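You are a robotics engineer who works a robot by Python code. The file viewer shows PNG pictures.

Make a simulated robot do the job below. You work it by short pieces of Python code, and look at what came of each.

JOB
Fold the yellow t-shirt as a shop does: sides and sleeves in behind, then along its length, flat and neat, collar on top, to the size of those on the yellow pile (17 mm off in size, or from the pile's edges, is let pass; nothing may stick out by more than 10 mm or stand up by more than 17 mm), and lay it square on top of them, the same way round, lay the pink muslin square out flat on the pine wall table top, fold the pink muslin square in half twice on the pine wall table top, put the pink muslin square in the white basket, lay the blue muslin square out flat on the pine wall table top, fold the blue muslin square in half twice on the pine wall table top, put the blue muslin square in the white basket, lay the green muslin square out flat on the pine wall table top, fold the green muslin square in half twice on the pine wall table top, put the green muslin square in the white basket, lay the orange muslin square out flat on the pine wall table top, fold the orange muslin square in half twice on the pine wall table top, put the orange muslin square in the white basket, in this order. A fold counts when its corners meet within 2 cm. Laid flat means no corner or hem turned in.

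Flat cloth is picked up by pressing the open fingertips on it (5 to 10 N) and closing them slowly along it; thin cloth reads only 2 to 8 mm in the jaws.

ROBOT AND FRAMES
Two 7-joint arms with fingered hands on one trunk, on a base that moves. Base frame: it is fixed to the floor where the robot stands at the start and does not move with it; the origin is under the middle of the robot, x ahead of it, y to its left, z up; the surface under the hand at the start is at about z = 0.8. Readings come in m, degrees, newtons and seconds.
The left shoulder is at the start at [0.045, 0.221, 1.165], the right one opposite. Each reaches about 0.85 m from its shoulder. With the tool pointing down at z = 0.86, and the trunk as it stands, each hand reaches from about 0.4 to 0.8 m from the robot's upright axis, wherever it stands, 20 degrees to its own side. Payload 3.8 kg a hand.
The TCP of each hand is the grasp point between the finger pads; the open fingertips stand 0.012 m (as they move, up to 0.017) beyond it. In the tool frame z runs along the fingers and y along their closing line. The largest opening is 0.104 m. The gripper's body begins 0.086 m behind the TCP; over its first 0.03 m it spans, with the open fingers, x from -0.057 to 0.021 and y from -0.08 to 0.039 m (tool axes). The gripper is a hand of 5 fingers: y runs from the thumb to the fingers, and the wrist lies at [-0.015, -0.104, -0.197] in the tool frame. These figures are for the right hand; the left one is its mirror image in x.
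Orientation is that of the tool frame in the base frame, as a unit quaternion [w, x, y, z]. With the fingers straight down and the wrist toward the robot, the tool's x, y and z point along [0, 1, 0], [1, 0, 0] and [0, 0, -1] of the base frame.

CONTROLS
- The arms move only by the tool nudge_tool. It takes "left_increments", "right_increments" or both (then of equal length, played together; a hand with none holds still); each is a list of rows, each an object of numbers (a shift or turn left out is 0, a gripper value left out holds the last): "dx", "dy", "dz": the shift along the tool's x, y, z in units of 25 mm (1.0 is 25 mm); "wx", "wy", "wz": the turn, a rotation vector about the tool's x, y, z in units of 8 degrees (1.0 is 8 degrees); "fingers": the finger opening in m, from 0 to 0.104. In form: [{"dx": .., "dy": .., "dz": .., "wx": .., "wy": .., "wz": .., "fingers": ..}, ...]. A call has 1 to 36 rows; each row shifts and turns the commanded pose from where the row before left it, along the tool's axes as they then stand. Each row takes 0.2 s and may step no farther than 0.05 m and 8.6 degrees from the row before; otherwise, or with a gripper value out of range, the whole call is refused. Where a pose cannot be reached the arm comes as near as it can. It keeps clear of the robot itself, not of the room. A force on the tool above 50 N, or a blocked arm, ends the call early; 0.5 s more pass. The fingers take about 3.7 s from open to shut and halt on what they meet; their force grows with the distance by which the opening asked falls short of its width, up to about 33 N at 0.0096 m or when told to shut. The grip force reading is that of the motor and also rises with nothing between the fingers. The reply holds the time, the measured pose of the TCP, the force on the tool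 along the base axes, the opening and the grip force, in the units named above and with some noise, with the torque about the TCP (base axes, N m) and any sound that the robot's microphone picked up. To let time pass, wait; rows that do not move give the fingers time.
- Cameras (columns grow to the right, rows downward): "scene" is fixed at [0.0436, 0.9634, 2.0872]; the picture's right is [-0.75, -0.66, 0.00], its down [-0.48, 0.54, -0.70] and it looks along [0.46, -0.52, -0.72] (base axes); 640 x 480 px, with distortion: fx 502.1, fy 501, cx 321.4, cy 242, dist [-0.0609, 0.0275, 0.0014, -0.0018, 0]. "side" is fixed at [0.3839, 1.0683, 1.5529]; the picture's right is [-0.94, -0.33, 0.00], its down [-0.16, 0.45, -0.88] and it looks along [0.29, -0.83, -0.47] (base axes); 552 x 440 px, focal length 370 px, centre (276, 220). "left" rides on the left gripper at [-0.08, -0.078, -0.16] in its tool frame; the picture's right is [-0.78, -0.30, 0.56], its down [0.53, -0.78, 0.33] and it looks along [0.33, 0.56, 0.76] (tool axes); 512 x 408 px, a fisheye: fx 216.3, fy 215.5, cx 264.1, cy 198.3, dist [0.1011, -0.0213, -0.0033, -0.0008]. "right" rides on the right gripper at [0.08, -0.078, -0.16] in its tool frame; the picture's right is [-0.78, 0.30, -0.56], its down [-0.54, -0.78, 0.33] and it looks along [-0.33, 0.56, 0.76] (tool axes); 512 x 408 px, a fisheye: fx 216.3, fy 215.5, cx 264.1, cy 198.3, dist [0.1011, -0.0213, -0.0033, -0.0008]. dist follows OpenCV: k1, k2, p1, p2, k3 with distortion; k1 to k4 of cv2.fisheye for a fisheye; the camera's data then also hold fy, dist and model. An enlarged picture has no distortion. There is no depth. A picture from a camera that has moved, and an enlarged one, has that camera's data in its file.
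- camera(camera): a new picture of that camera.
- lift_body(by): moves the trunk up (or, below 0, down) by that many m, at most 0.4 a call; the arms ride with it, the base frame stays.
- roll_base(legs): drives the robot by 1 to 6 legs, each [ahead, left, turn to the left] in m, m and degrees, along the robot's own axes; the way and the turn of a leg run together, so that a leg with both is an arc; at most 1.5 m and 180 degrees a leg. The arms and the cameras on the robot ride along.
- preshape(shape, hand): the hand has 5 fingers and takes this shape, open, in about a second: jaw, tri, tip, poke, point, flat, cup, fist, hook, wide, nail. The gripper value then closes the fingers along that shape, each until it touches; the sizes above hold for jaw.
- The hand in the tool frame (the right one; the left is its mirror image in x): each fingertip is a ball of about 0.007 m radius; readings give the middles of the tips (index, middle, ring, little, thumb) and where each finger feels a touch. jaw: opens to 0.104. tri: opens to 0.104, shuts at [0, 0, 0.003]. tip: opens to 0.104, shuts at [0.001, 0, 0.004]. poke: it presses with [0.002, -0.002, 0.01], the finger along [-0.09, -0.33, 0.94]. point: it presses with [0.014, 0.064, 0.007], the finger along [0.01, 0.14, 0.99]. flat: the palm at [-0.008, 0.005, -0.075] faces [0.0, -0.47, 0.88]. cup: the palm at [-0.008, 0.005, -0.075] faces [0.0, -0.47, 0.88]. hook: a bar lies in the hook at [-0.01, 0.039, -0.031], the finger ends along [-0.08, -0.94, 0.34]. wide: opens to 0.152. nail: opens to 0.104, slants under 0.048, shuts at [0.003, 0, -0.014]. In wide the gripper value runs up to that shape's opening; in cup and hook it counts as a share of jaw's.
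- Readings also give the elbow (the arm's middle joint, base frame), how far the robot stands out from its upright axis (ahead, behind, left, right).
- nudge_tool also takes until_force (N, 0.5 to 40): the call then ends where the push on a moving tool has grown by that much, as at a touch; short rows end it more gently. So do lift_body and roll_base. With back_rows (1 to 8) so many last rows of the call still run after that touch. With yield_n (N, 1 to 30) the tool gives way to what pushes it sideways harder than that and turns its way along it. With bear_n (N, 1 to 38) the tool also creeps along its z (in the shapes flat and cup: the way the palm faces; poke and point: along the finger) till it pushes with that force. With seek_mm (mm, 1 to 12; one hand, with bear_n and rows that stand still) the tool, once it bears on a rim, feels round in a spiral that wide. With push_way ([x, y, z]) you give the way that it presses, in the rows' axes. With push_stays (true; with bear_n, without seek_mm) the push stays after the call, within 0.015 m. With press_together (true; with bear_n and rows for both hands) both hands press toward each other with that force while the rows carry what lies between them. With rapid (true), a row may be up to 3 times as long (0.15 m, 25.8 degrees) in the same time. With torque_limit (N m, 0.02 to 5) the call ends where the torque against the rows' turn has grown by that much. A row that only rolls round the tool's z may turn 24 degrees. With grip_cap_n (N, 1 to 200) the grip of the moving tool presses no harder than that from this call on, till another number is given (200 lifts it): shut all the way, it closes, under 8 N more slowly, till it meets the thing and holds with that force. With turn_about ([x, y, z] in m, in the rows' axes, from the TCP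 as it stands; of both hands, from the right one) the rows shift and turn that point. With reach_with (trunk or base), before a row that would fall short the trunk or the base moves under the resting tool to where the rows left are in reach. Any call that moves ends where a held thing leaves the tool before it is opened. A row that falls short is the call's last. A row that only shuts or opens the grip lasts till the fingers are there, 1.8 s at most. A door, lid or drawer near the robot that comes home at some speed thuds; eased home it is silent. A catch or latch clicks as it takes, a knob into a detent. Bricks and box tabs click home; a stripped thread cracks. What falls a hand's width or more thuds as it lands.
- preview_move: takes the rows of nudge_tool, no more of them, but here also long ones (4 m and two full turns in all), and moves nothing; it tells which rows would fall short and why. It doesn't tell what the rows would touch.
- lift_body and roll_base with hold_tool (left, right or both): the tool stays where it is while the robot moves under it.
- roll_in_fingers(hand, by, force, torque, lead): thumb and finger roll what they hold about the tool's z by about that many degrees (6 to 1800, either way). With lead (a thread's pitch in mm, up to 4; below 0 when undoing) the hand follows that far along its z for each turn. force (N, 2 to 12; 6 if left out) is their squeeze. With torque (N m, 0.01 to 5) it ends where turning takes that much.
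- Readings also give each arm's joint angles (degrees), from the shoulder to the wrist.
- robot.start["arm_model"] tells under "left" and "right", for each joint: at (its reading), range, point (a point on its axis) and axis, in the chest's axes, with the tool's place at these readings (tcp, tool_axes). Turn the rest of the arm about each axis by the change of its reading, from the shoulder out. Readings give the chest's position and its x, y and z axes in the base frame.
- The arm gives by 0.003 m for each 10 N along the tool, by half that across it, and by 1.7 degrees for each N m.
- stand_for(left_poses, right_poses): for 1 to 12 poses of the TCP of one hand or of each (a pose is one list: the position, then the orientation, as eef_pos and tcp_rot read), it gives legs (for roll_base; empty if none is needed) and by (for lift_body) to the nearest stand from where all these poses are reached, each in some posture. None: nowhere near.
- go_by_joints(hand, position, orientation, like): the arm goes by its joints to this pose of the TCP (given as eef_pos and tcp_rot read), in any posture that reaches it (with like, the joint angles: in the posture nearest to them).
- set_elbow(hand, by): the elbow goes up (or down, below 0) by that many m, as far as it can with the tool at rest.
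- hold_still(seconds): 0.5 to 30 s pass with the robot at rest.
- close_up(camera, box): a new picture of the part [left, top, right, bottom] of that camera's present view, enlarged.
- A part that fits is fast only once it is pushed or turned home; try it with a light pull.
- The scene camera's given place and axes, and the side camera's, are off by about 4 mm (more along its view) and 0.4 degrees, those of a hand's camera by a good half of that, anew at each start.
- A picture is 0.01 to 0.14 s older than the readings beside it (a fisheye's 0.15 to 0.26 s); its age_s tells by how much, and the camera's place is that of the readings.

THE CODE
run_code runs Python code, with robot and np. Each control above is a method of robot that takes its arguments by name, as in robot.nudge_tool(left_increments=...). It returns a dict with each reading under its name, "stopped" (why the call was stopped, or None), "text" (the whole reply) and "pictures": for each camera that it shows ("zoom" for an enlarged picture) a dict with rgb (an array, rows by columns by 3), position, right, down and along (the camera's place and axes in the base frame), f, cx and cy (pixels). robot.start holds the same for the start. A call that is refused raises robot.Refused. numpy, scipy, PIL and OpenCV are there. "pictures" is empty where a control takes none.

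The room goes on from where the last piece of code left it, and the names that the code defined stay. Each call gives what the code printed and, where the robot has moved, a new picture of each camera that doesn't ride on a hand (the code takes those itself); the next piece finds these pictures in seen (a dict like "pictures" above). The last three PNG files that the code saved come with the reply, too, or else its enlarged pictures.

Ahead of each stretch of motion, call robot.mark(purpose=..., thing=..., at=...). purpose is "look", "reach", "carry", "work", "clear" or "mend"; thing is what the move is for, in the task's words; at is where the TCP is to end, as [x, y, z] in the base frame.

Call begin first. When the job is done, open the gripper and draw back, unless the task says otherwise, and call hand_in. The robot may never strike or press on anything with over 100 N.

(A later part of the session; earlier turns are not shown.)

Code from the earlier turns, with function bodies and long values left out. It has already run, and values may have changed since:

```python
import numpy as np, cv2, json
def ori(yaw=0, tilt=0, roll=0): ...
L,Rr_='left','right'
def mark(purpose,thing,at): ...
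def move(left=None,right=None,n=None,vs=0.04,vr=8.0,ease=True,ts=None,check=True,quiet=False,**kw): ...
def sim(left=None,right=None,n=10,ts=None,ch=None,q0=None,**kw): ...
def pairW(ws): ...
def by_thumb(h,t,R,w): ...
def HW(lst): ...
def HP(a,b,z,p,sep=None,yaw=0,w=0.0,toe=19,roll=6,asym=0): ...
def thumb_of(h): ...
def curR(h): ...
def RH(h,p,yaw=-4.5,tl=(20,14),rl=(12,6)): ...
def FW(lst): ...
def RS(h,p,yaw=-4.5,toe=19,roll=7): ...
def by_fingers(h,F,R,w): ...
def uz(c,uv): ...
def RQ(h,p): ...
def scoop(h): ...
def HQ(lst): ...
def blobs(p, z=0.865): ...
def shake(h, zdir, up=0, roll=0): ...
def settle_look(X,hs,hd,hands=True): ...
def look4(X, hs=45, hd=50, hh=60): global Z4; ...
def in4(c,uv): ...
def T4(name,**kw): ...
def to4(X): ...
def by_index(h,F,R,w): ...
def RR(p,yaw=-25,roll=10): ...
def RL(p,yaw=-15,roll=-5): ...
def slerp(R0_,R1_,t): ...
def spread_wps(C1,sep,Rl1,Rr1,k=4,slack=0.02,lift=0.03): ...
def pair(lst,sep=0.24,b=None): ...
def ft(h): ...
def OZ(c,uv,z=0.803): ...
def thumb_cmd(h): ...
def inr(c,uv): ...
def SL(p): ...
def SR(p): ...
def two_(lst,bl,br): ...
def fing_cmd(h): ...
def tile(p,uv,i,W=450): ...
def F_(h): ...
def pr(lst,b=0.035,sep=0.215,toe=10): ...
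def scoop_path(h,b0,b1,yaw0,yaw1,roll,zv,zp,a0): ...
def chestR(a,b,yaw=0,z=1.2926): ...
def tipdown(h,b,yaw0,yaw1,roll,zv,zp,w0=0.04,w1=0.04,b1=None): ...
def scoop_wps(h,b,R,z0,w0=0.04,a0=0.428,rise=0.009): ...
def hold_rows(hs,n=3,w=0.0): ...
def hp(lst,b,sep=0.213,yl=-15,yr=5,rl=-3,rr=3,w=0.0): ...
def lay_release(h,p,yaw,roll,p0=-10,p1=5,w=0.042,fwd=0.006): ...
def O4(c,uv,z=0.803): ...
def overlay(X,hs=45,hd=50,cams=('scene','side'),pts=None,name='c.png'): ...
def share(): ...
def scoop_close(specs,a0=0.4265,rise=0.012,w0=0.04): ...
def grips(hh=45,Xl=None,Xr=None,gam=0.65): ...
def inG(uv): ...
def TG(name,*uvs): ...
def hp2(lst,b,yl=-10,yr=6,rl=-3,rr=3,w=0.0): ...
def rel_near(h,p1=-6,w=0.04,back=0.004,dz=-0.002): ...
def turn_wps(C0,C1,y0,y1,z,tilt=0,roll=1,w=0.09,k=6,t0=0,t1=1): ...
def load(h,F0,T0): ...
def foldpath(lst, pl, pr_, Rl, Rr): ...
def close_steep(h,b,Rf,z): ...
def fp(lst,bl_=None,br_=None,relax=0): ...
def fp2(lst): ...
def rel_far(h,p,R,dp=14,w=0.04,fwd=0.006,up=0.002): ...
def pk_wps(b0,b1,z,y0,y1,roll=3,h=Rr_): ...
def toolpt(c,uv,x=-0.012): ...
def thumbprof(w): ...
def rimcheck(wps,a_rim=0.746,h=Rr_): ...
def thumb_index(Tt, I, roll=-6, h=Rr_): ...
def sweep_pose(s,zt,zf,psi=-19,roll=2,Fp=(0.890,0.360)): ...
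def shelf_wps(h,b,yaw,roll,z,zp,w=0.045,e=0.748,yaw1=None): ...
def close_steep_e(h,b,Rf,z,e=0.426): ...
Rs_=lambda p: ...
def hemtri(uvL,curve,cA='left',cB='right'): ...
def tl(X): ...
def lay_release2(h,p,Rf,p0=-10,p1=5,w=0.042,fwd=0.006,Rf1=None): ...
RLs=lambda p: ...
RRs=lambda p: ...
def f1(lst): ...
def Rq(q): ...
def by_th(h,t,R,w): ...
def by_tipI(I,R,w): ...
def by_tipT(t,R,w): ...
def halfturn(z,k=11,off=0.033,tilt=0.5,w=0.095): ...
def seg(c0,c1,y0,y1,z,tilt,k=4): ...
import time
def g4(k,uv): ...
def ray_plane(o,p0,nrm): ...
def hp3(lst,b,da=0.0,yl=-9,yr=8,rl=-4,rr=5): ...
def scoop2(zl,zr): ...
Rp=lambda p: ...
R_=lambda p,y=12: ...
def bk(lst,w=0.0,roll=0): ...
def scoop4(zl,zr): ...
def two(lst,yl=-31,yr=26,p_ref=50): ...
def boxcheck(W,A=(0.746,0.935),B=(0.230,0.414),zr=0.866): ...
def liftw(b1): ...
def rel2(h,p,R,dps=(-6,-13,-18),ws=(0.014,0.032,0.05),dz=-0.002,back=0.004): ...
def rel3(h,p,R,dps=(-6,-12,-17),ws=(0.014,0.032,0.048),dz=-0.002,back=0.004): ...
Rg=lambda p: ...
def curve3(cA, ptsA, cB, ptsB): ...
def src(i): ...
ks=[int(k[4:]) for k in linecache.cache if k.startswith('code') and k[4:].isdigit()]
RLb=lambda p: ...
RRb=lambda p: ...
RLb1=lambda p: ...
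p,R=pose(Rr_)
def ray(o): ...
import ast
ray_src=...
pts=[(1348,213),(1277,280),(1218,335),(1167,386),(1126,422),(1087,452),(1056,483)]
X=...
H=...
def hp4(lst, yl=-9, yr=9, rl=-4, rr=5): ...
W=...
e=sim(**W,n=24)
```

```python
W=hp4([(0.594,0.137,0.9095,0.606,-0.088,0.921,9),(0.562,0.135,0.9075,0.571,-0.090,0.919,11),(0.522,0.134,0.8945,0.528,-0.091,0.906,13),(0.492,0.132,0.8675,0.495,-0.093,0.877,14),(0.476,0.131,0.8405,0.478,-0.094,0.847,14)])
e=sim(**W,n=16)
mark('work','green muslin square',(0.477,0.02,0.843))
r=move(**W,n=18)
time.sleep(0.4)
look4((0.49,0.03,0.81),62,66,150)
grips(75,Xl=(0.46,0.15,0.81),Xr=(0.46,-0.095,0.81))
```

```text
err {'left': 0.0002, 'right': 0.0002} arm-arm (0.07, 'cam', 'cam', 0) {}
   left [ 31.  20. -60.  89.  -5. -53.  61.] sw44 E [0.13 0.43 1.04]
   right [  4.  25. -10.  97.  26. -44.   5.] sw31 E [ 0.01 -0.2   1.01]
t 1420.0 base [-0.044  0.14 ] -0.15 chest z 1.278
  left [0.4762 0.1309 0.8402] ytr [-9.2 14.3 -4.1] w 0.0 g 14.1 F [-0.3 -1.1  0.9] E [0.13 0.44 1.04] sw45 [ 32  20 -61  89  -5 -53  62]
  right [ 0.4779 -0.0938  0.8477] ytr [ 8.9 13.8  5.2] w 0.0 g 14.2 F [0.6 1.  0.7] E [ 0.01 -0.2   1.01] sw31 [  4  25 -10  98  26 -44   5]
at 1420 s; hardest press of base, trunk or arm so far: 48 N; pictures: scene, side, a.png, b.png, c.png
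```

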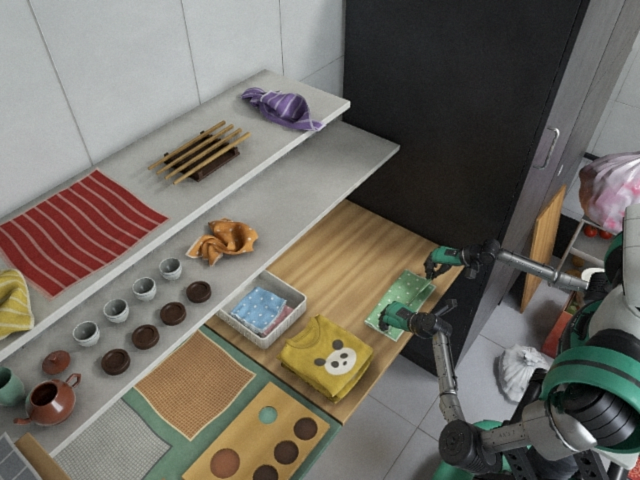

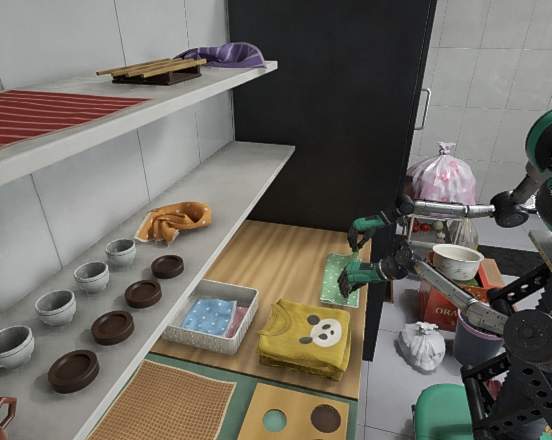

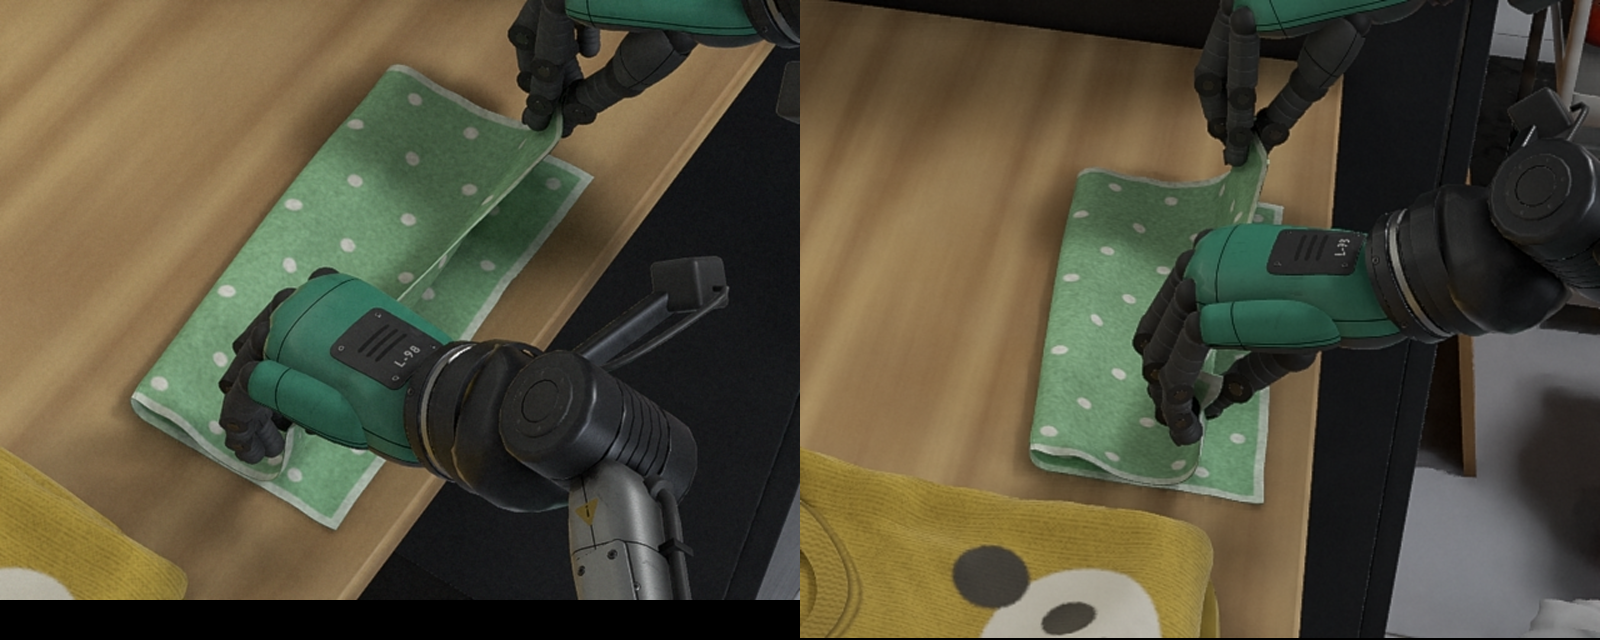

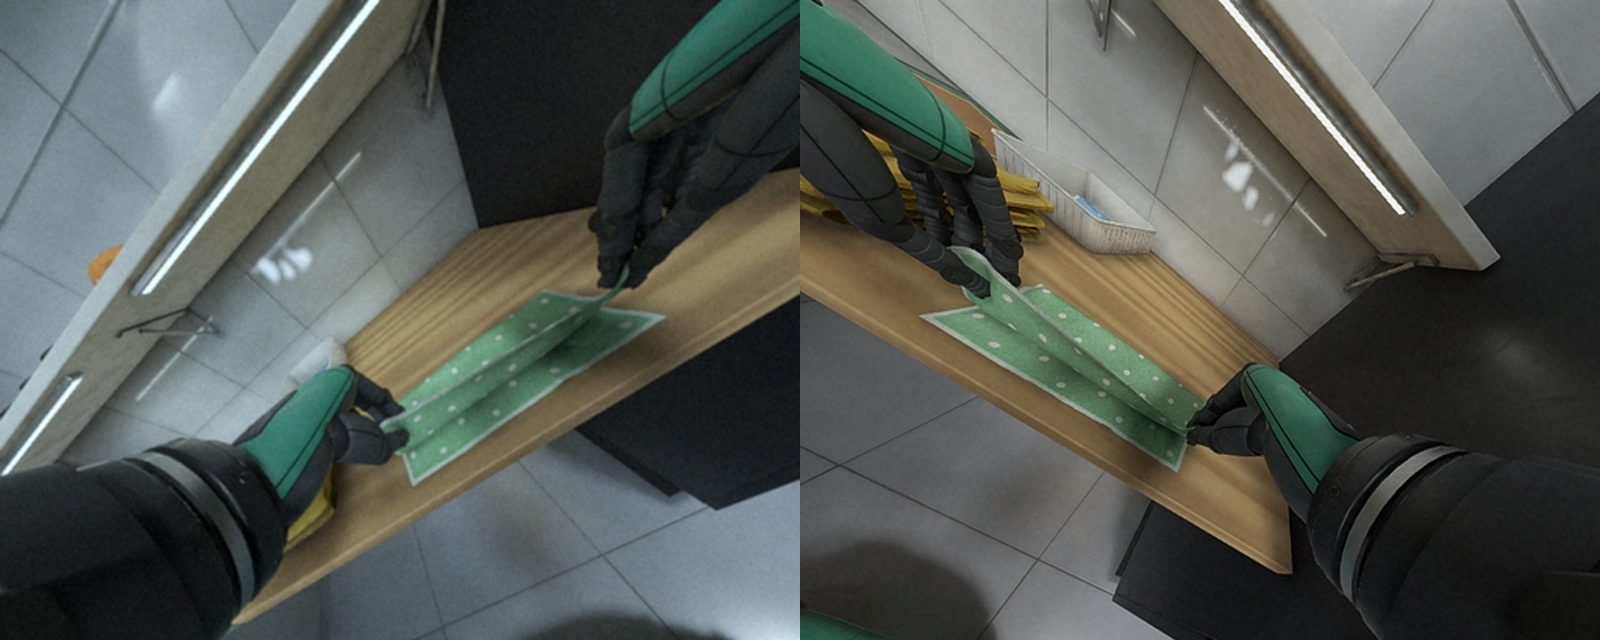

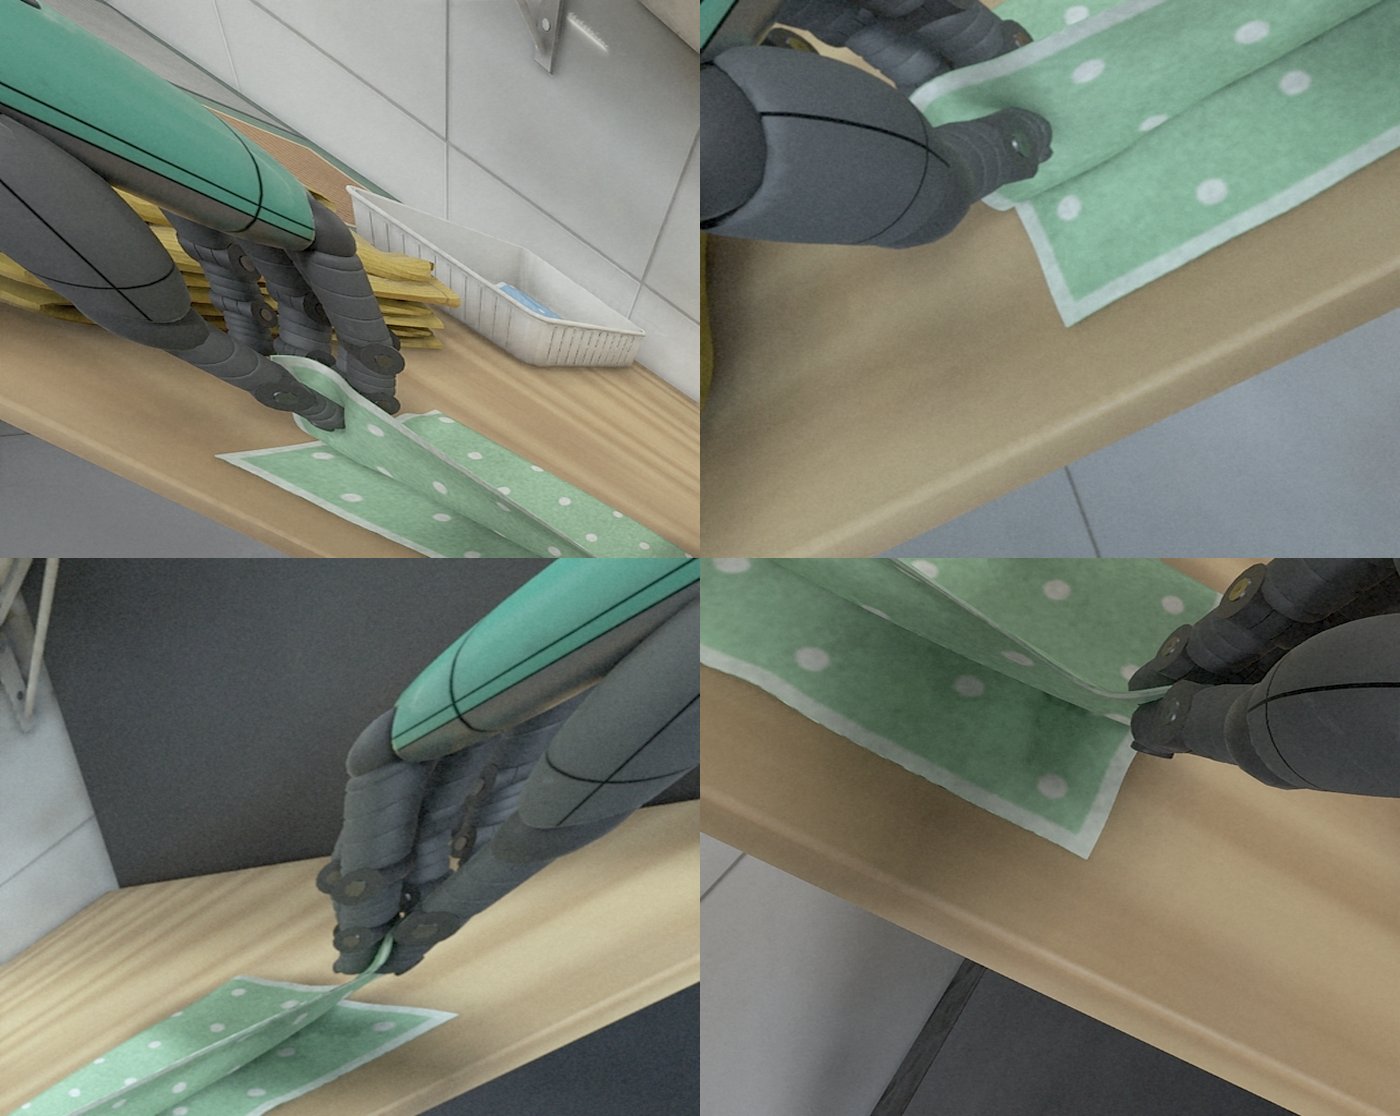

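```python
BLc=T4('BL',scene=(334,530),side=(1263,503))
BRc=T4('BR',scene=(593,177),side=(1283,207))
T4('foldL',scene=(131,399),side=(1030,453)); T4('foldR',scene=(391,66),side=(1079,172))
for nm,s_,d_ in (('r4',(414,99),(1115,187)),('r3',(471,133),(1171,201)),('q1',(356,124),(1081,214)),('q2',(412,158),(1134,228)),('q3',(470,189),(1192,234)),('l3',(160,384),(1048,430)),('l2',(216,428),(1110,457)),('m',(227,291),(1059,349)),('m2',(219,358),(1084,403))): T4(nm,scene=s_,side=d_)
```

```text
BL [0.4476 0.1602 0.8034] [array([0.2, 0.2]), array([ 0. , -0.1])]
BR [ 0.454  -0.1053  0.8011] [array([0.1, 0.2]), array([ 0., -0.])]
foldL [0.5625 0.1605 0.8096] [array([0.2, 0.4]), array([-0.1, -0.2])]
foldR [ 0.5745 -0.1036  0.8059] [array([-0.1, -0.2]), array([0.3, 0.2])]
r4 [ 0.5514 -0.0878  0.8096] [array([0.2, 0.2]), array([ 0. , -0.1])]
r3 [ 0.5182 -0.091   0.8033] [array([0.1, 0. ]), array([0.2, 0.1])]
q1 [ 0.5669 -0.0549  0.8094] [array([0.1, 0.1]), array([0.1, 0.1])]
q2 [ 0.5355 -0.0599  0.8011] [array([-0.6, -1.1]), array([0.9, 0.7])]
q3 [ 0.5017 -0.0597  0.8026] [array([-1.2, -2.2]), array([1.6, 1.4])]
l3 [0.5552 0.1473 0.8146] [array([-0.3, -0.7]), array([0.7, 0.5])]
l2 [0.5237 0.1443 0.8018] [array([-0.2, -0.5]), array([0.5, 0.4])]
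m [0.5598 0.0807 0.8145] [array([-0.1, -0.3]), array([0.4, 0.3])]
m2 [0.542  0.1139 0.8089] [array([0.4, 0.6]), array([-0.2, -0.3])]
at 1420 s; hardest press of base, trunk or arm so far: 48 N; pictures: none, as the robot has not moved
```

```python
Wu=hp4([(0.500,0.132,0.866,0.500,-0.093,0.875,13),(0.545,0.134,0.902,0.548,-0.091,0.912,11),(0.595,0.136,0.908,0.606,-0.089,0.917,8)])
mark('mend','green muslin square',(0.60,0.024,0.912))
r=move(**Wu,n=12)
time.sleep(0.3)
look4((0.52,0.03,0.83),66,70,150)
```

```text
t 1423.0 base [-0.044  0.14 ] -0.15 chest z 1.279
  left [0.5951 0.1359 0.908 ] ytr [-9.   8.3 -4.1] w 0.0 g 14.1 F [-0.2 -0.9  0.7] E [0.21 0.38 1.1 ] sw48 [ 52  10 -57  63  20 -52  43]
  right [ 0.6054 -0.0888  0.9176] ytr [9.2 8.2 5. ] w 0.0 g 13.7 F [0.4 0.5 0.5] E [ 0.15 -0.17  1.06] sw26 [ 36  19 -16  70  30 -55  -1]
at 1423 s; hardest press of base, trunk or arm so far: 48 N; pictures: scene, side, a.png, b.png
```

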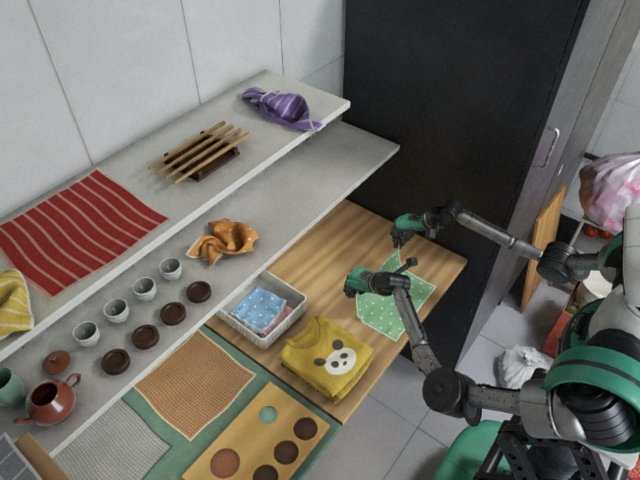

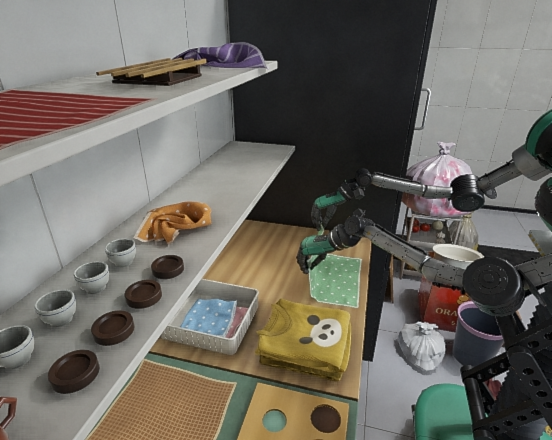

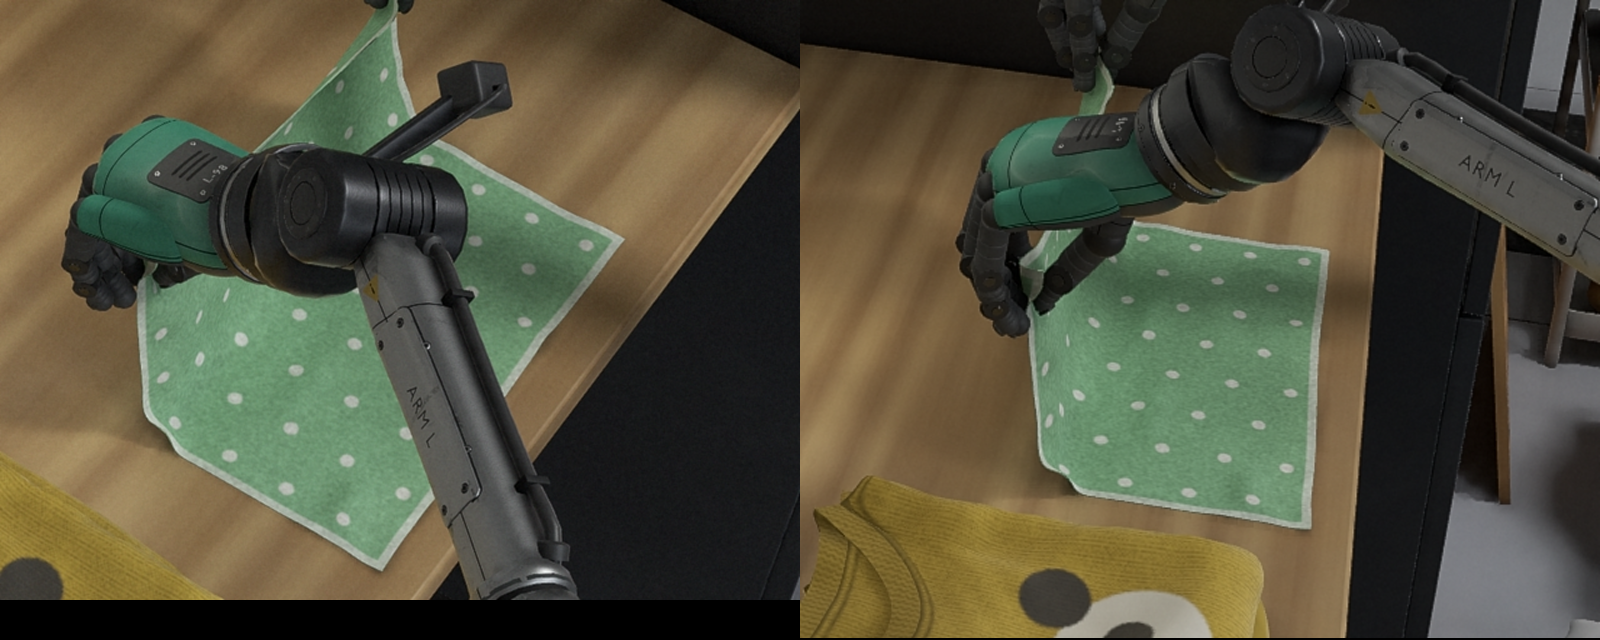

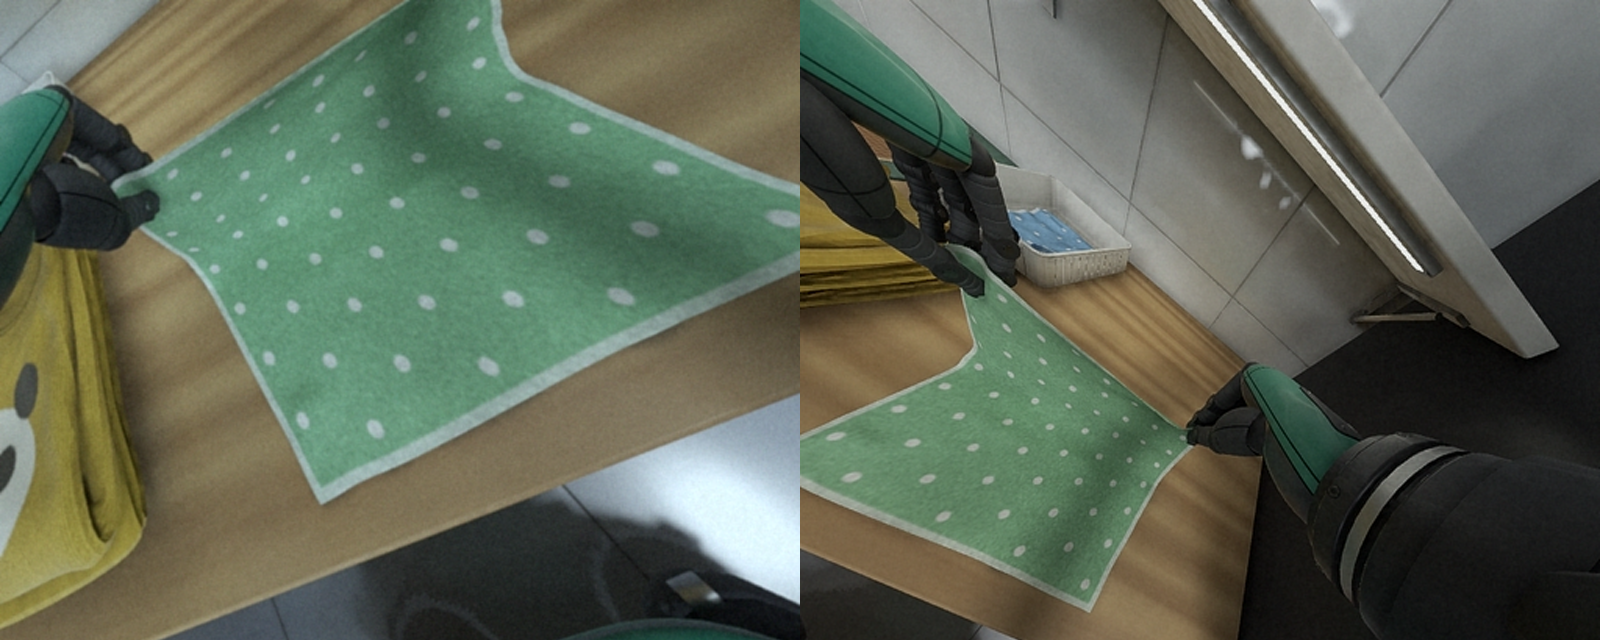

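```python
O4('scene',(383,571),0.802); O4('scene',(624,240),0.802)
W=hp4([(0.562,0.135,0.897,0.566,-0.090,0.909,10),(0.532,0.134,0.874,0.532,-0.092,0.883,12),(0.502,0.133,0.848,0.499,-0.093,0.853,13),(0.486,0.133,0.834,0.482,-0.094,0.838,13)])
mark('work','green muslin square',(0.484,0.02,0.836))
r=move(**W,n=15)
time.sleep(0.3)
look4((0.50,0.03,0.81),62,66,150)
```

```text
scene (383, 571) [0.4469 0.1583 0.802 ]
scene (624, 240) [ 0.4534 -0.104   0.802 ]
t 1426.5 base [-0.044  0.14 ] -0.15 chest z 1.278
  left [0.4852 0.1327 0.8346] ytr [-9.1 12.6 -4. ] w 0.0 g 14.1 F [-0.3 -2.2  0.7] E [0.13 0.43 1.04] sw45 [ 33  19 -60  86  -2 -52  60]
  right [ 0.4827 -0.0935  0.8372] ytr [ 9.  12.8  4.8] w 0.0 g 13.4 F [0.4 2.2 0.6] E [ 0.02 -0.2   1.01] sw31 [  6  25 -11  95  26 -44   4]
at 1427 s; hardest press of base, trunk or arm so far: 48 N; pictures: scene, side, a.png, b.png
```

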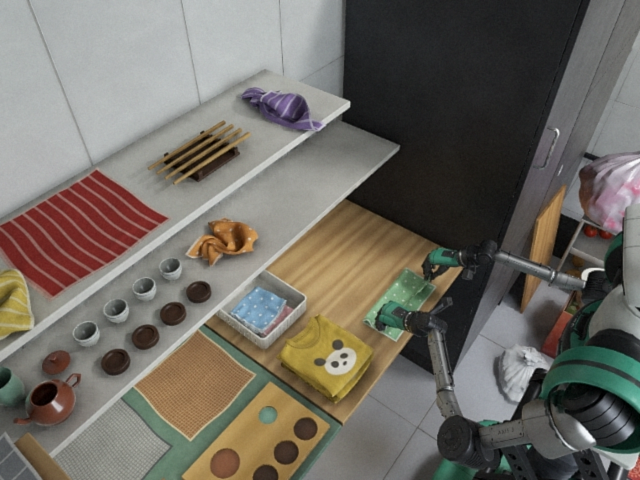

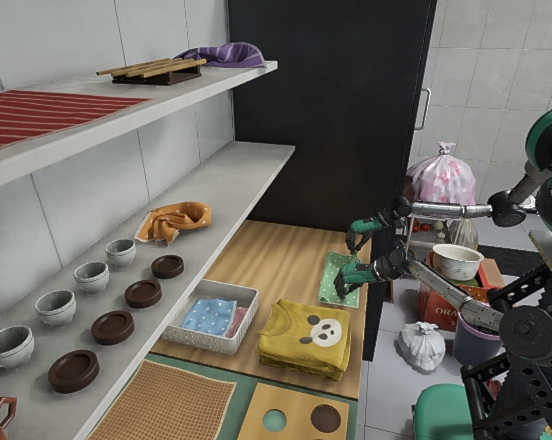

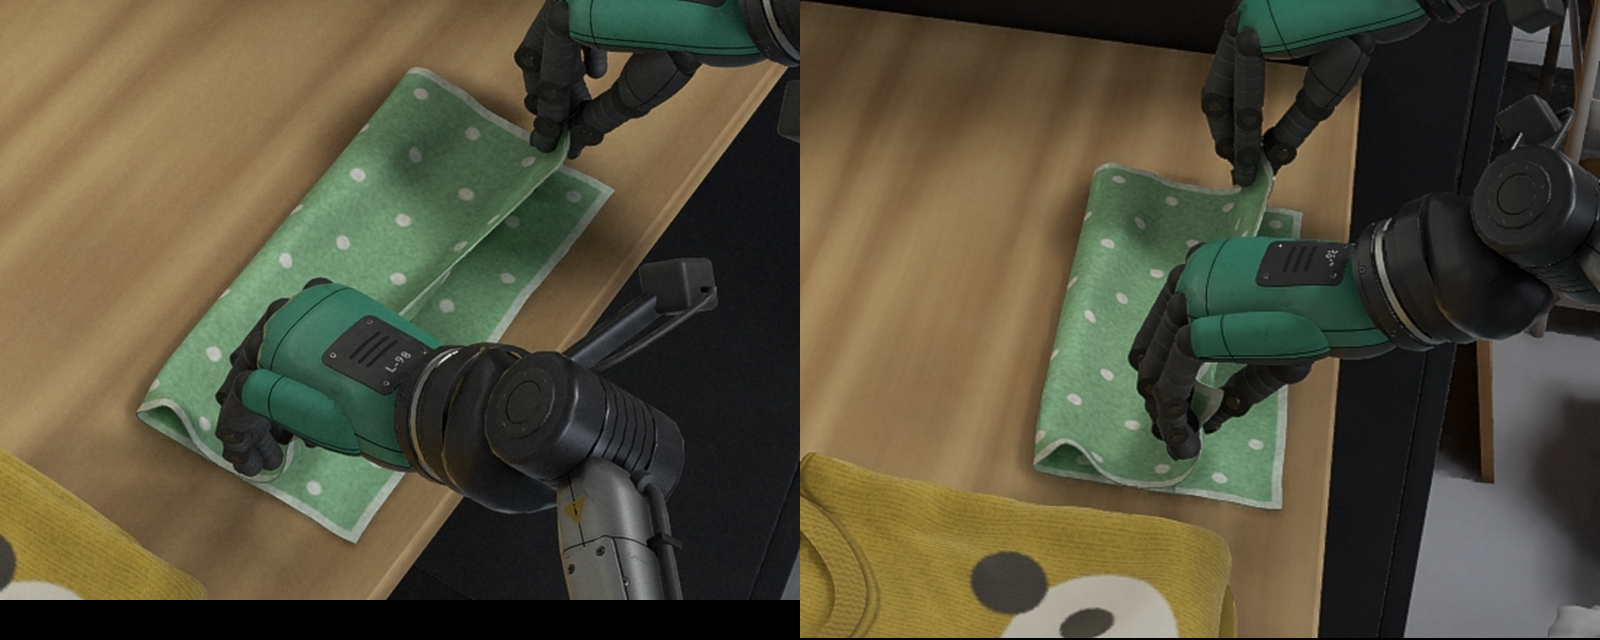

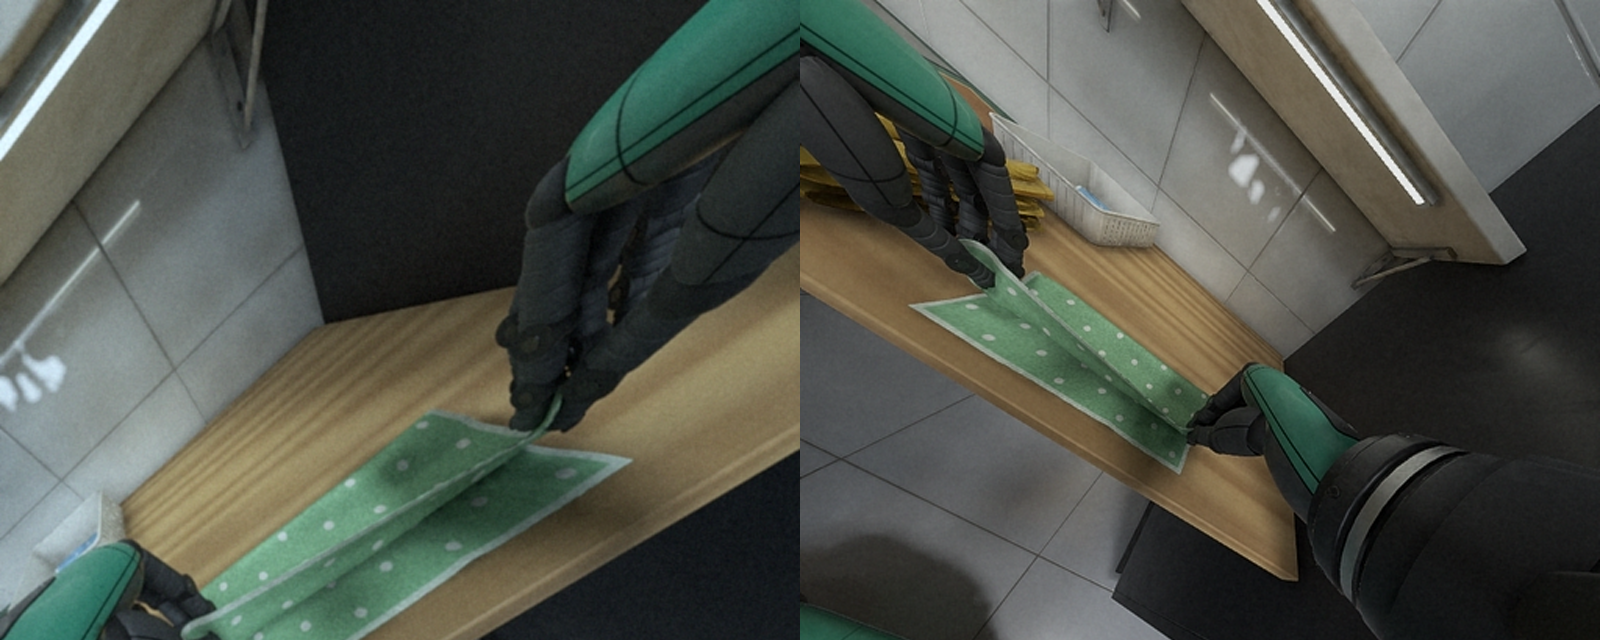

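```python
BLc=T4('BL',scene=(355,543),side=(1282,508))
BRc=T4('BR',scene=(614,190),side=(1302,212))
T4('foldL',scene=(137,411),side=(1035,466)); T4('foldR',scene=(410,69),side=(1099,167))
for nm,s_,d_ in (('r4',(421,94),(1119,177)),('r3',(473,133),(1167,197)),('q2',(415,154),(1140,222)),('q3',(466,193),(1197,236)),('l4',(152,390),(1043,435)),('l3',(204,422),(1104,453)),('m2',(213,353),(1074,399))): T4(nm,scene=s_,side=d_)
```

```text
BL [0.4472 0.1595 0.8034] [array([ 0., -0.]), array([0.2, 0.1])]
BR [ 0.4535 -0.1052  0.8018] [array([-0.1, -0.2]), array([0.3, 0.2])]
foldL [0.5691 0.1608 0.8044] [array([0.6, 1. ]), array([-0.5, -0.6])]
foldR [ 0.574  -0.1004  0.8163] [array([0.2, 0.3]), array([-0. , -0.1])]
r4 [ 0.5599 -0.0863  0.82  ] [array([-0.3, -0.6]), array([0.6, 0.5])]
r3 [ 0.5303 -0.0912  0.8068] [array([-1.3, -2.2]), array([1.7, 1.4])]
q2 [ 0.5435 -0.0552  0.812 ] [array([0.1, 0.1]), array([0.1, 0. ])]
q3 [ 0.5099 -0.0488  0.8123] [array([-0.2, -0.5]), array([0.5, 0.4])]
l4 [0.5661 0.1548 0.819 ] [array([-0.2, -0.5]), array([0.5, 0.4])]
l3 [0.5366 0.1522 0.8132] [array([0.9, 1.6]), array([-0.9, -1. ])]
m2 [0.5565 0.1147 0.8129] [array([0.2, 0.2]), array([ 0., -0.])]
at 1427 s; hardest press of base, trunk or arm so far: 48 N; pictures: none, as the robot has not moved
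```

```python
Wu=hp4([(0.515,0.132,0.872,0.513,-0.091,0.879,12),(0.560,0.134,0.903,0.563,-0.089,0.913,10),(0.600,0.135,0.905,0.608,-0.088,0.914,8)])
W=hp4([(0.578,0.135,0.883,0.576,-0.088,0.889,9),(0.550,0.134,0.861,0.543,-0.089,0.865,11),(0.517,0.133,0.842,0.510,-0.090,0.845,12),(0.490,0.132,0.831,0.485,-0.091,0.834,13)])
mark('mend','green muslin square',(0.604,0.024,0.91))
r=move(**Wu,n=11,quiet=True)
mark('work','green muslin square',(0.487,0.02,0.833))
r=move(**W,n=15)
time.sleep(0.3)
look4((0.50,0.03,0.81),62,66,150)
```

```text
t 1432.7 base [-0.044  0.14 ] -0.15 chest z 1.278
  left [0.4888 0.1316 0.8316] ytr [-8.9 12.6 -4. ] w 0.0 g 13.9 F [-0.4 -0.9  0.9] E [0.13 0.43 1.04] sw45 [ 33  18 -60  84  -2 -52  59]
  right [ 0.4853 -0.0921  0.8339] ytr [ 9.3 13.4  5. ] w 0.0 g 14.0 F [0.7 0.8 0.6] E [ 0.02 -0.2   1.01] sw31 [  6  25 -11  94  27 -42   4]
at 1433 s; hardest press of base, trunk or arm so far: 48 N; pictures: scene, side, a.png, b.png
```

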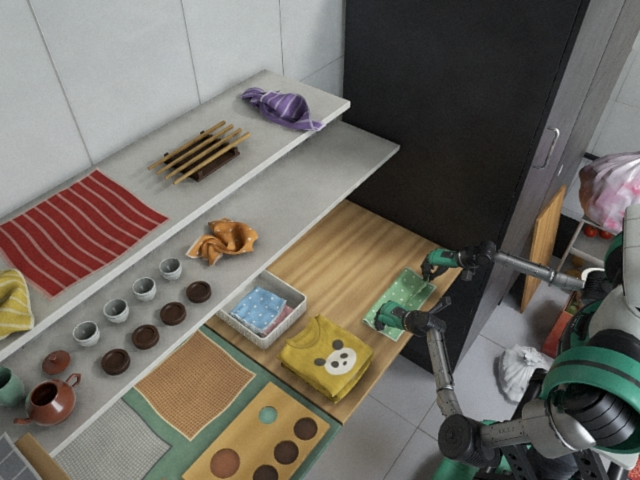

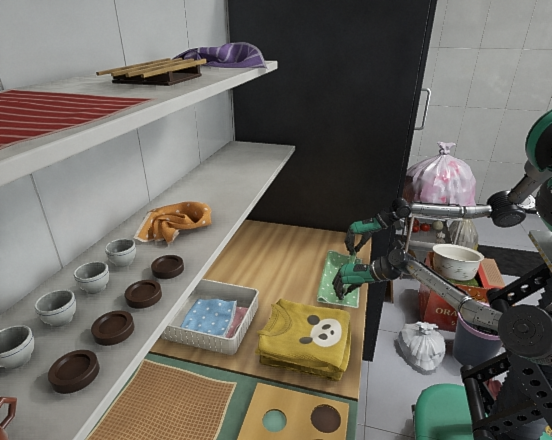

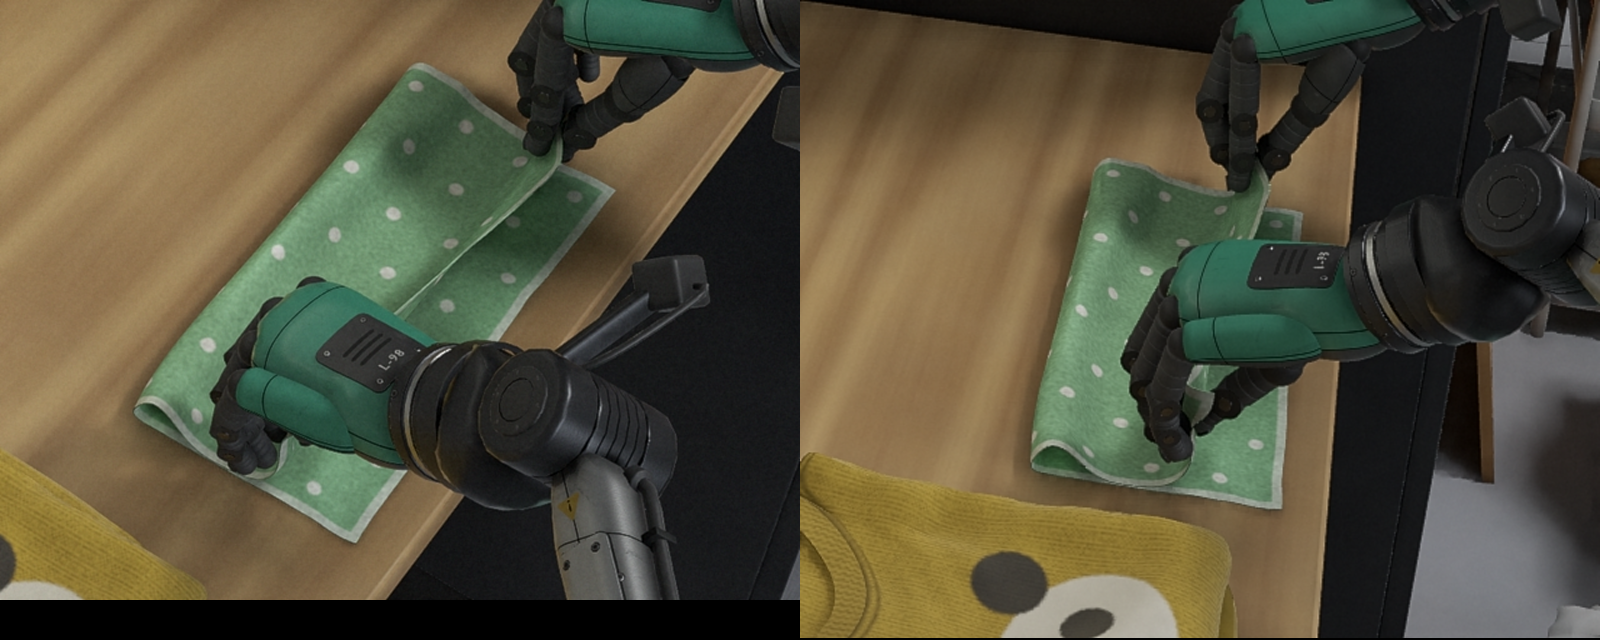

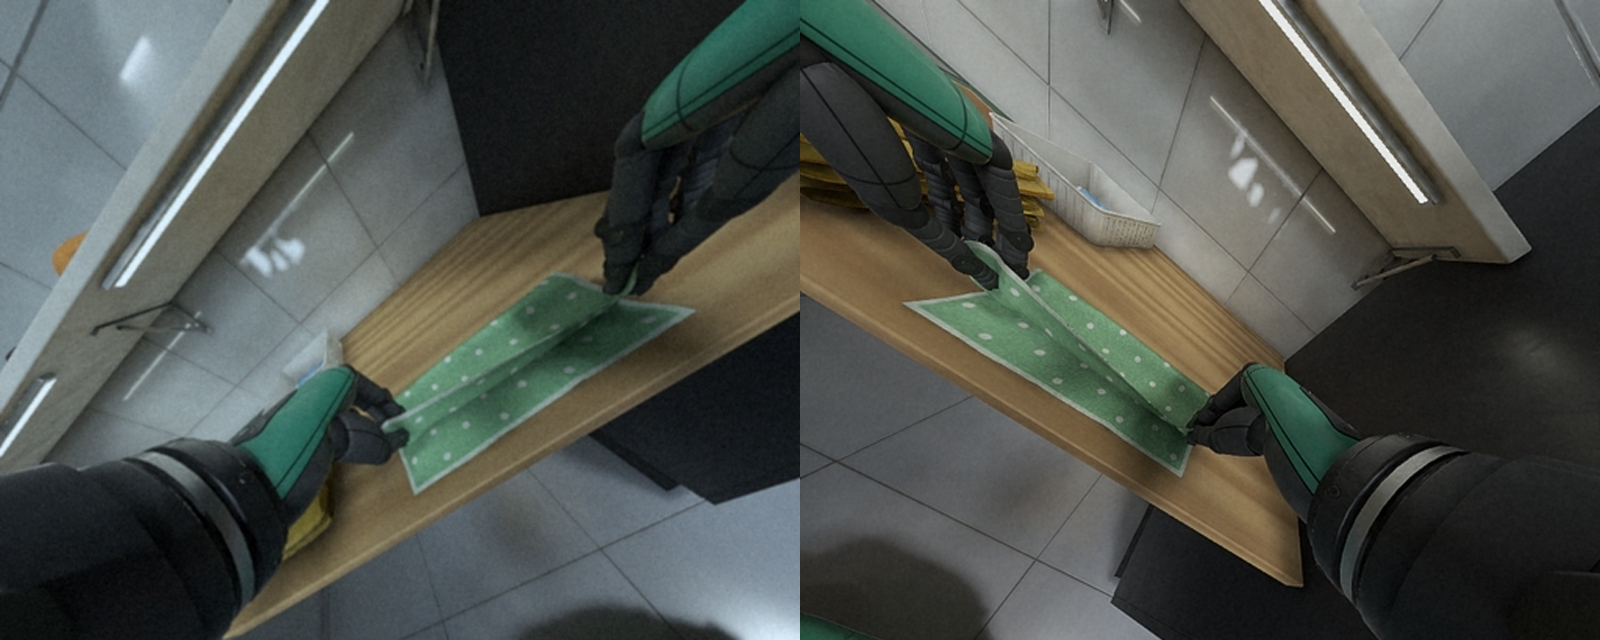

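```python
T4('foldL',scene=(133,408),side=(1031,464)); T4('foldR',scene=(412,65),side=(1099,163))
for nm,s_,d_ in (('r4',(416,86),(1113,173)),('r3',(466,127),(1162,197)),('r2',(520,161),(1221,210)),('q2',(408,146),(1132,216)),('q3',(456,189),(1184,242)),('l3',(198,416),(1096,450)),('m2',(207,344),(1067,392))): T4(nm,scene=s_,side=d_)
```

```text
foldL [0.5711 0.1614 0.8057] [array([0.6, 1.1]), array([-0.5, -0.6])]
foldR [ 0.5742 -0.1024  0.8177] [array([0.1, 0.1]), array([0.1, 0. ])]
r4 [ 0.5641 -0.0883  0.8211] [array([-0. , -0.2]), array([0.3, 0.2])]
r3 [ 0.5342 -0.092   0.8066] [array([-0.4, -0.7]), array([0.6, 0.5])]
r2 [ 0.4999 -0.089   0.806 ] [array([0.2, 0.3]), array([-0. , -0.1])]
q2 [ 0.5483 -0.0552  0.8152] [array([-0. , -0.1]), array([0.2, 0.2])]
q3 [ 0.5176 -0.0549  0.8031] [array([0.2, 0.3]), array([-0. , -0.1])]
l3 [0.5408 0.1512 0.8133] [array([0.9, 1.6]), array([-0.9, -1. ])]
m2 [0.5605 0.1144 0.8165] [array([0.2, 0.4]), array([-0.1, -0.1])]
at 1433 s; hardest press of base, trunk or arm so far: 48 N; pictures: none, as the robot has not moved
```

```python
W=dict(left=[((0.476,0.132,0.8245),ori(-9,12,-4),0.0)],right=[((0.472,-0.092,0.8275),ori(9,12,5),0.0)])
mark('work','green muslin square',(0.474,0.02,0.826))
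r=move(**W,n=4,quiet=True)
W=dict(left=rel_near(L),right=rel_near(Rr_))
print(sim(**W,n=9)[:2])
mark('clear','green muslin square',W['left'][-1][0])
r=move(**W,n=9,ease=False)
time.sleep(0.3)
grips(75,Xl=(0.46,0.15,0.81),Xr=(0.46,-0.095,0.81))
look4((0.50,0.03,0.81),62,66,150)
```

```text
err {'left': 0, 'right': 0.0002} arm-arm (0.068, 'cam', 'cam', 7) {}
   left [ 38.  17. -59.  83.  19. -65.  47.] sw46 E [0.15 0.42 1.05]
   right [ 13.  26. -14.  93.  30. -65.   6.] sw33 E [ 0.05 -0.21  1.02]
({'left': 0, 'right': 0.0002}, (0.068, 'cam', 'cam', 7))
t 1436.5 base [-0.044  0.14 ] -0.15 chest z 1.278
  left [0.4544 0.136  0.827 ] ytr [-8.8 -6.3 -4.1] w 0.0381 g 0.1 F [ 0.3 -0.2  0.7] E [0.16 0.42 1.06] sw46 [ 38  17 -59  82  20 -65  47]
  right [ 0.4499 -0.0955  0.8301] ytr [ 8.7 -6.2  4.9] w 0.0392 g 0.0 F [ 0.4 -0.   0.5] E [ 0.05 -0.21  1.02] sw33 [ 13  26 -14  93  30 -66   6]
at 1437 s; hardest press of base, trunk or arm so far: 48 N; pictures: scene, side, c.png, a.png, b.png
```

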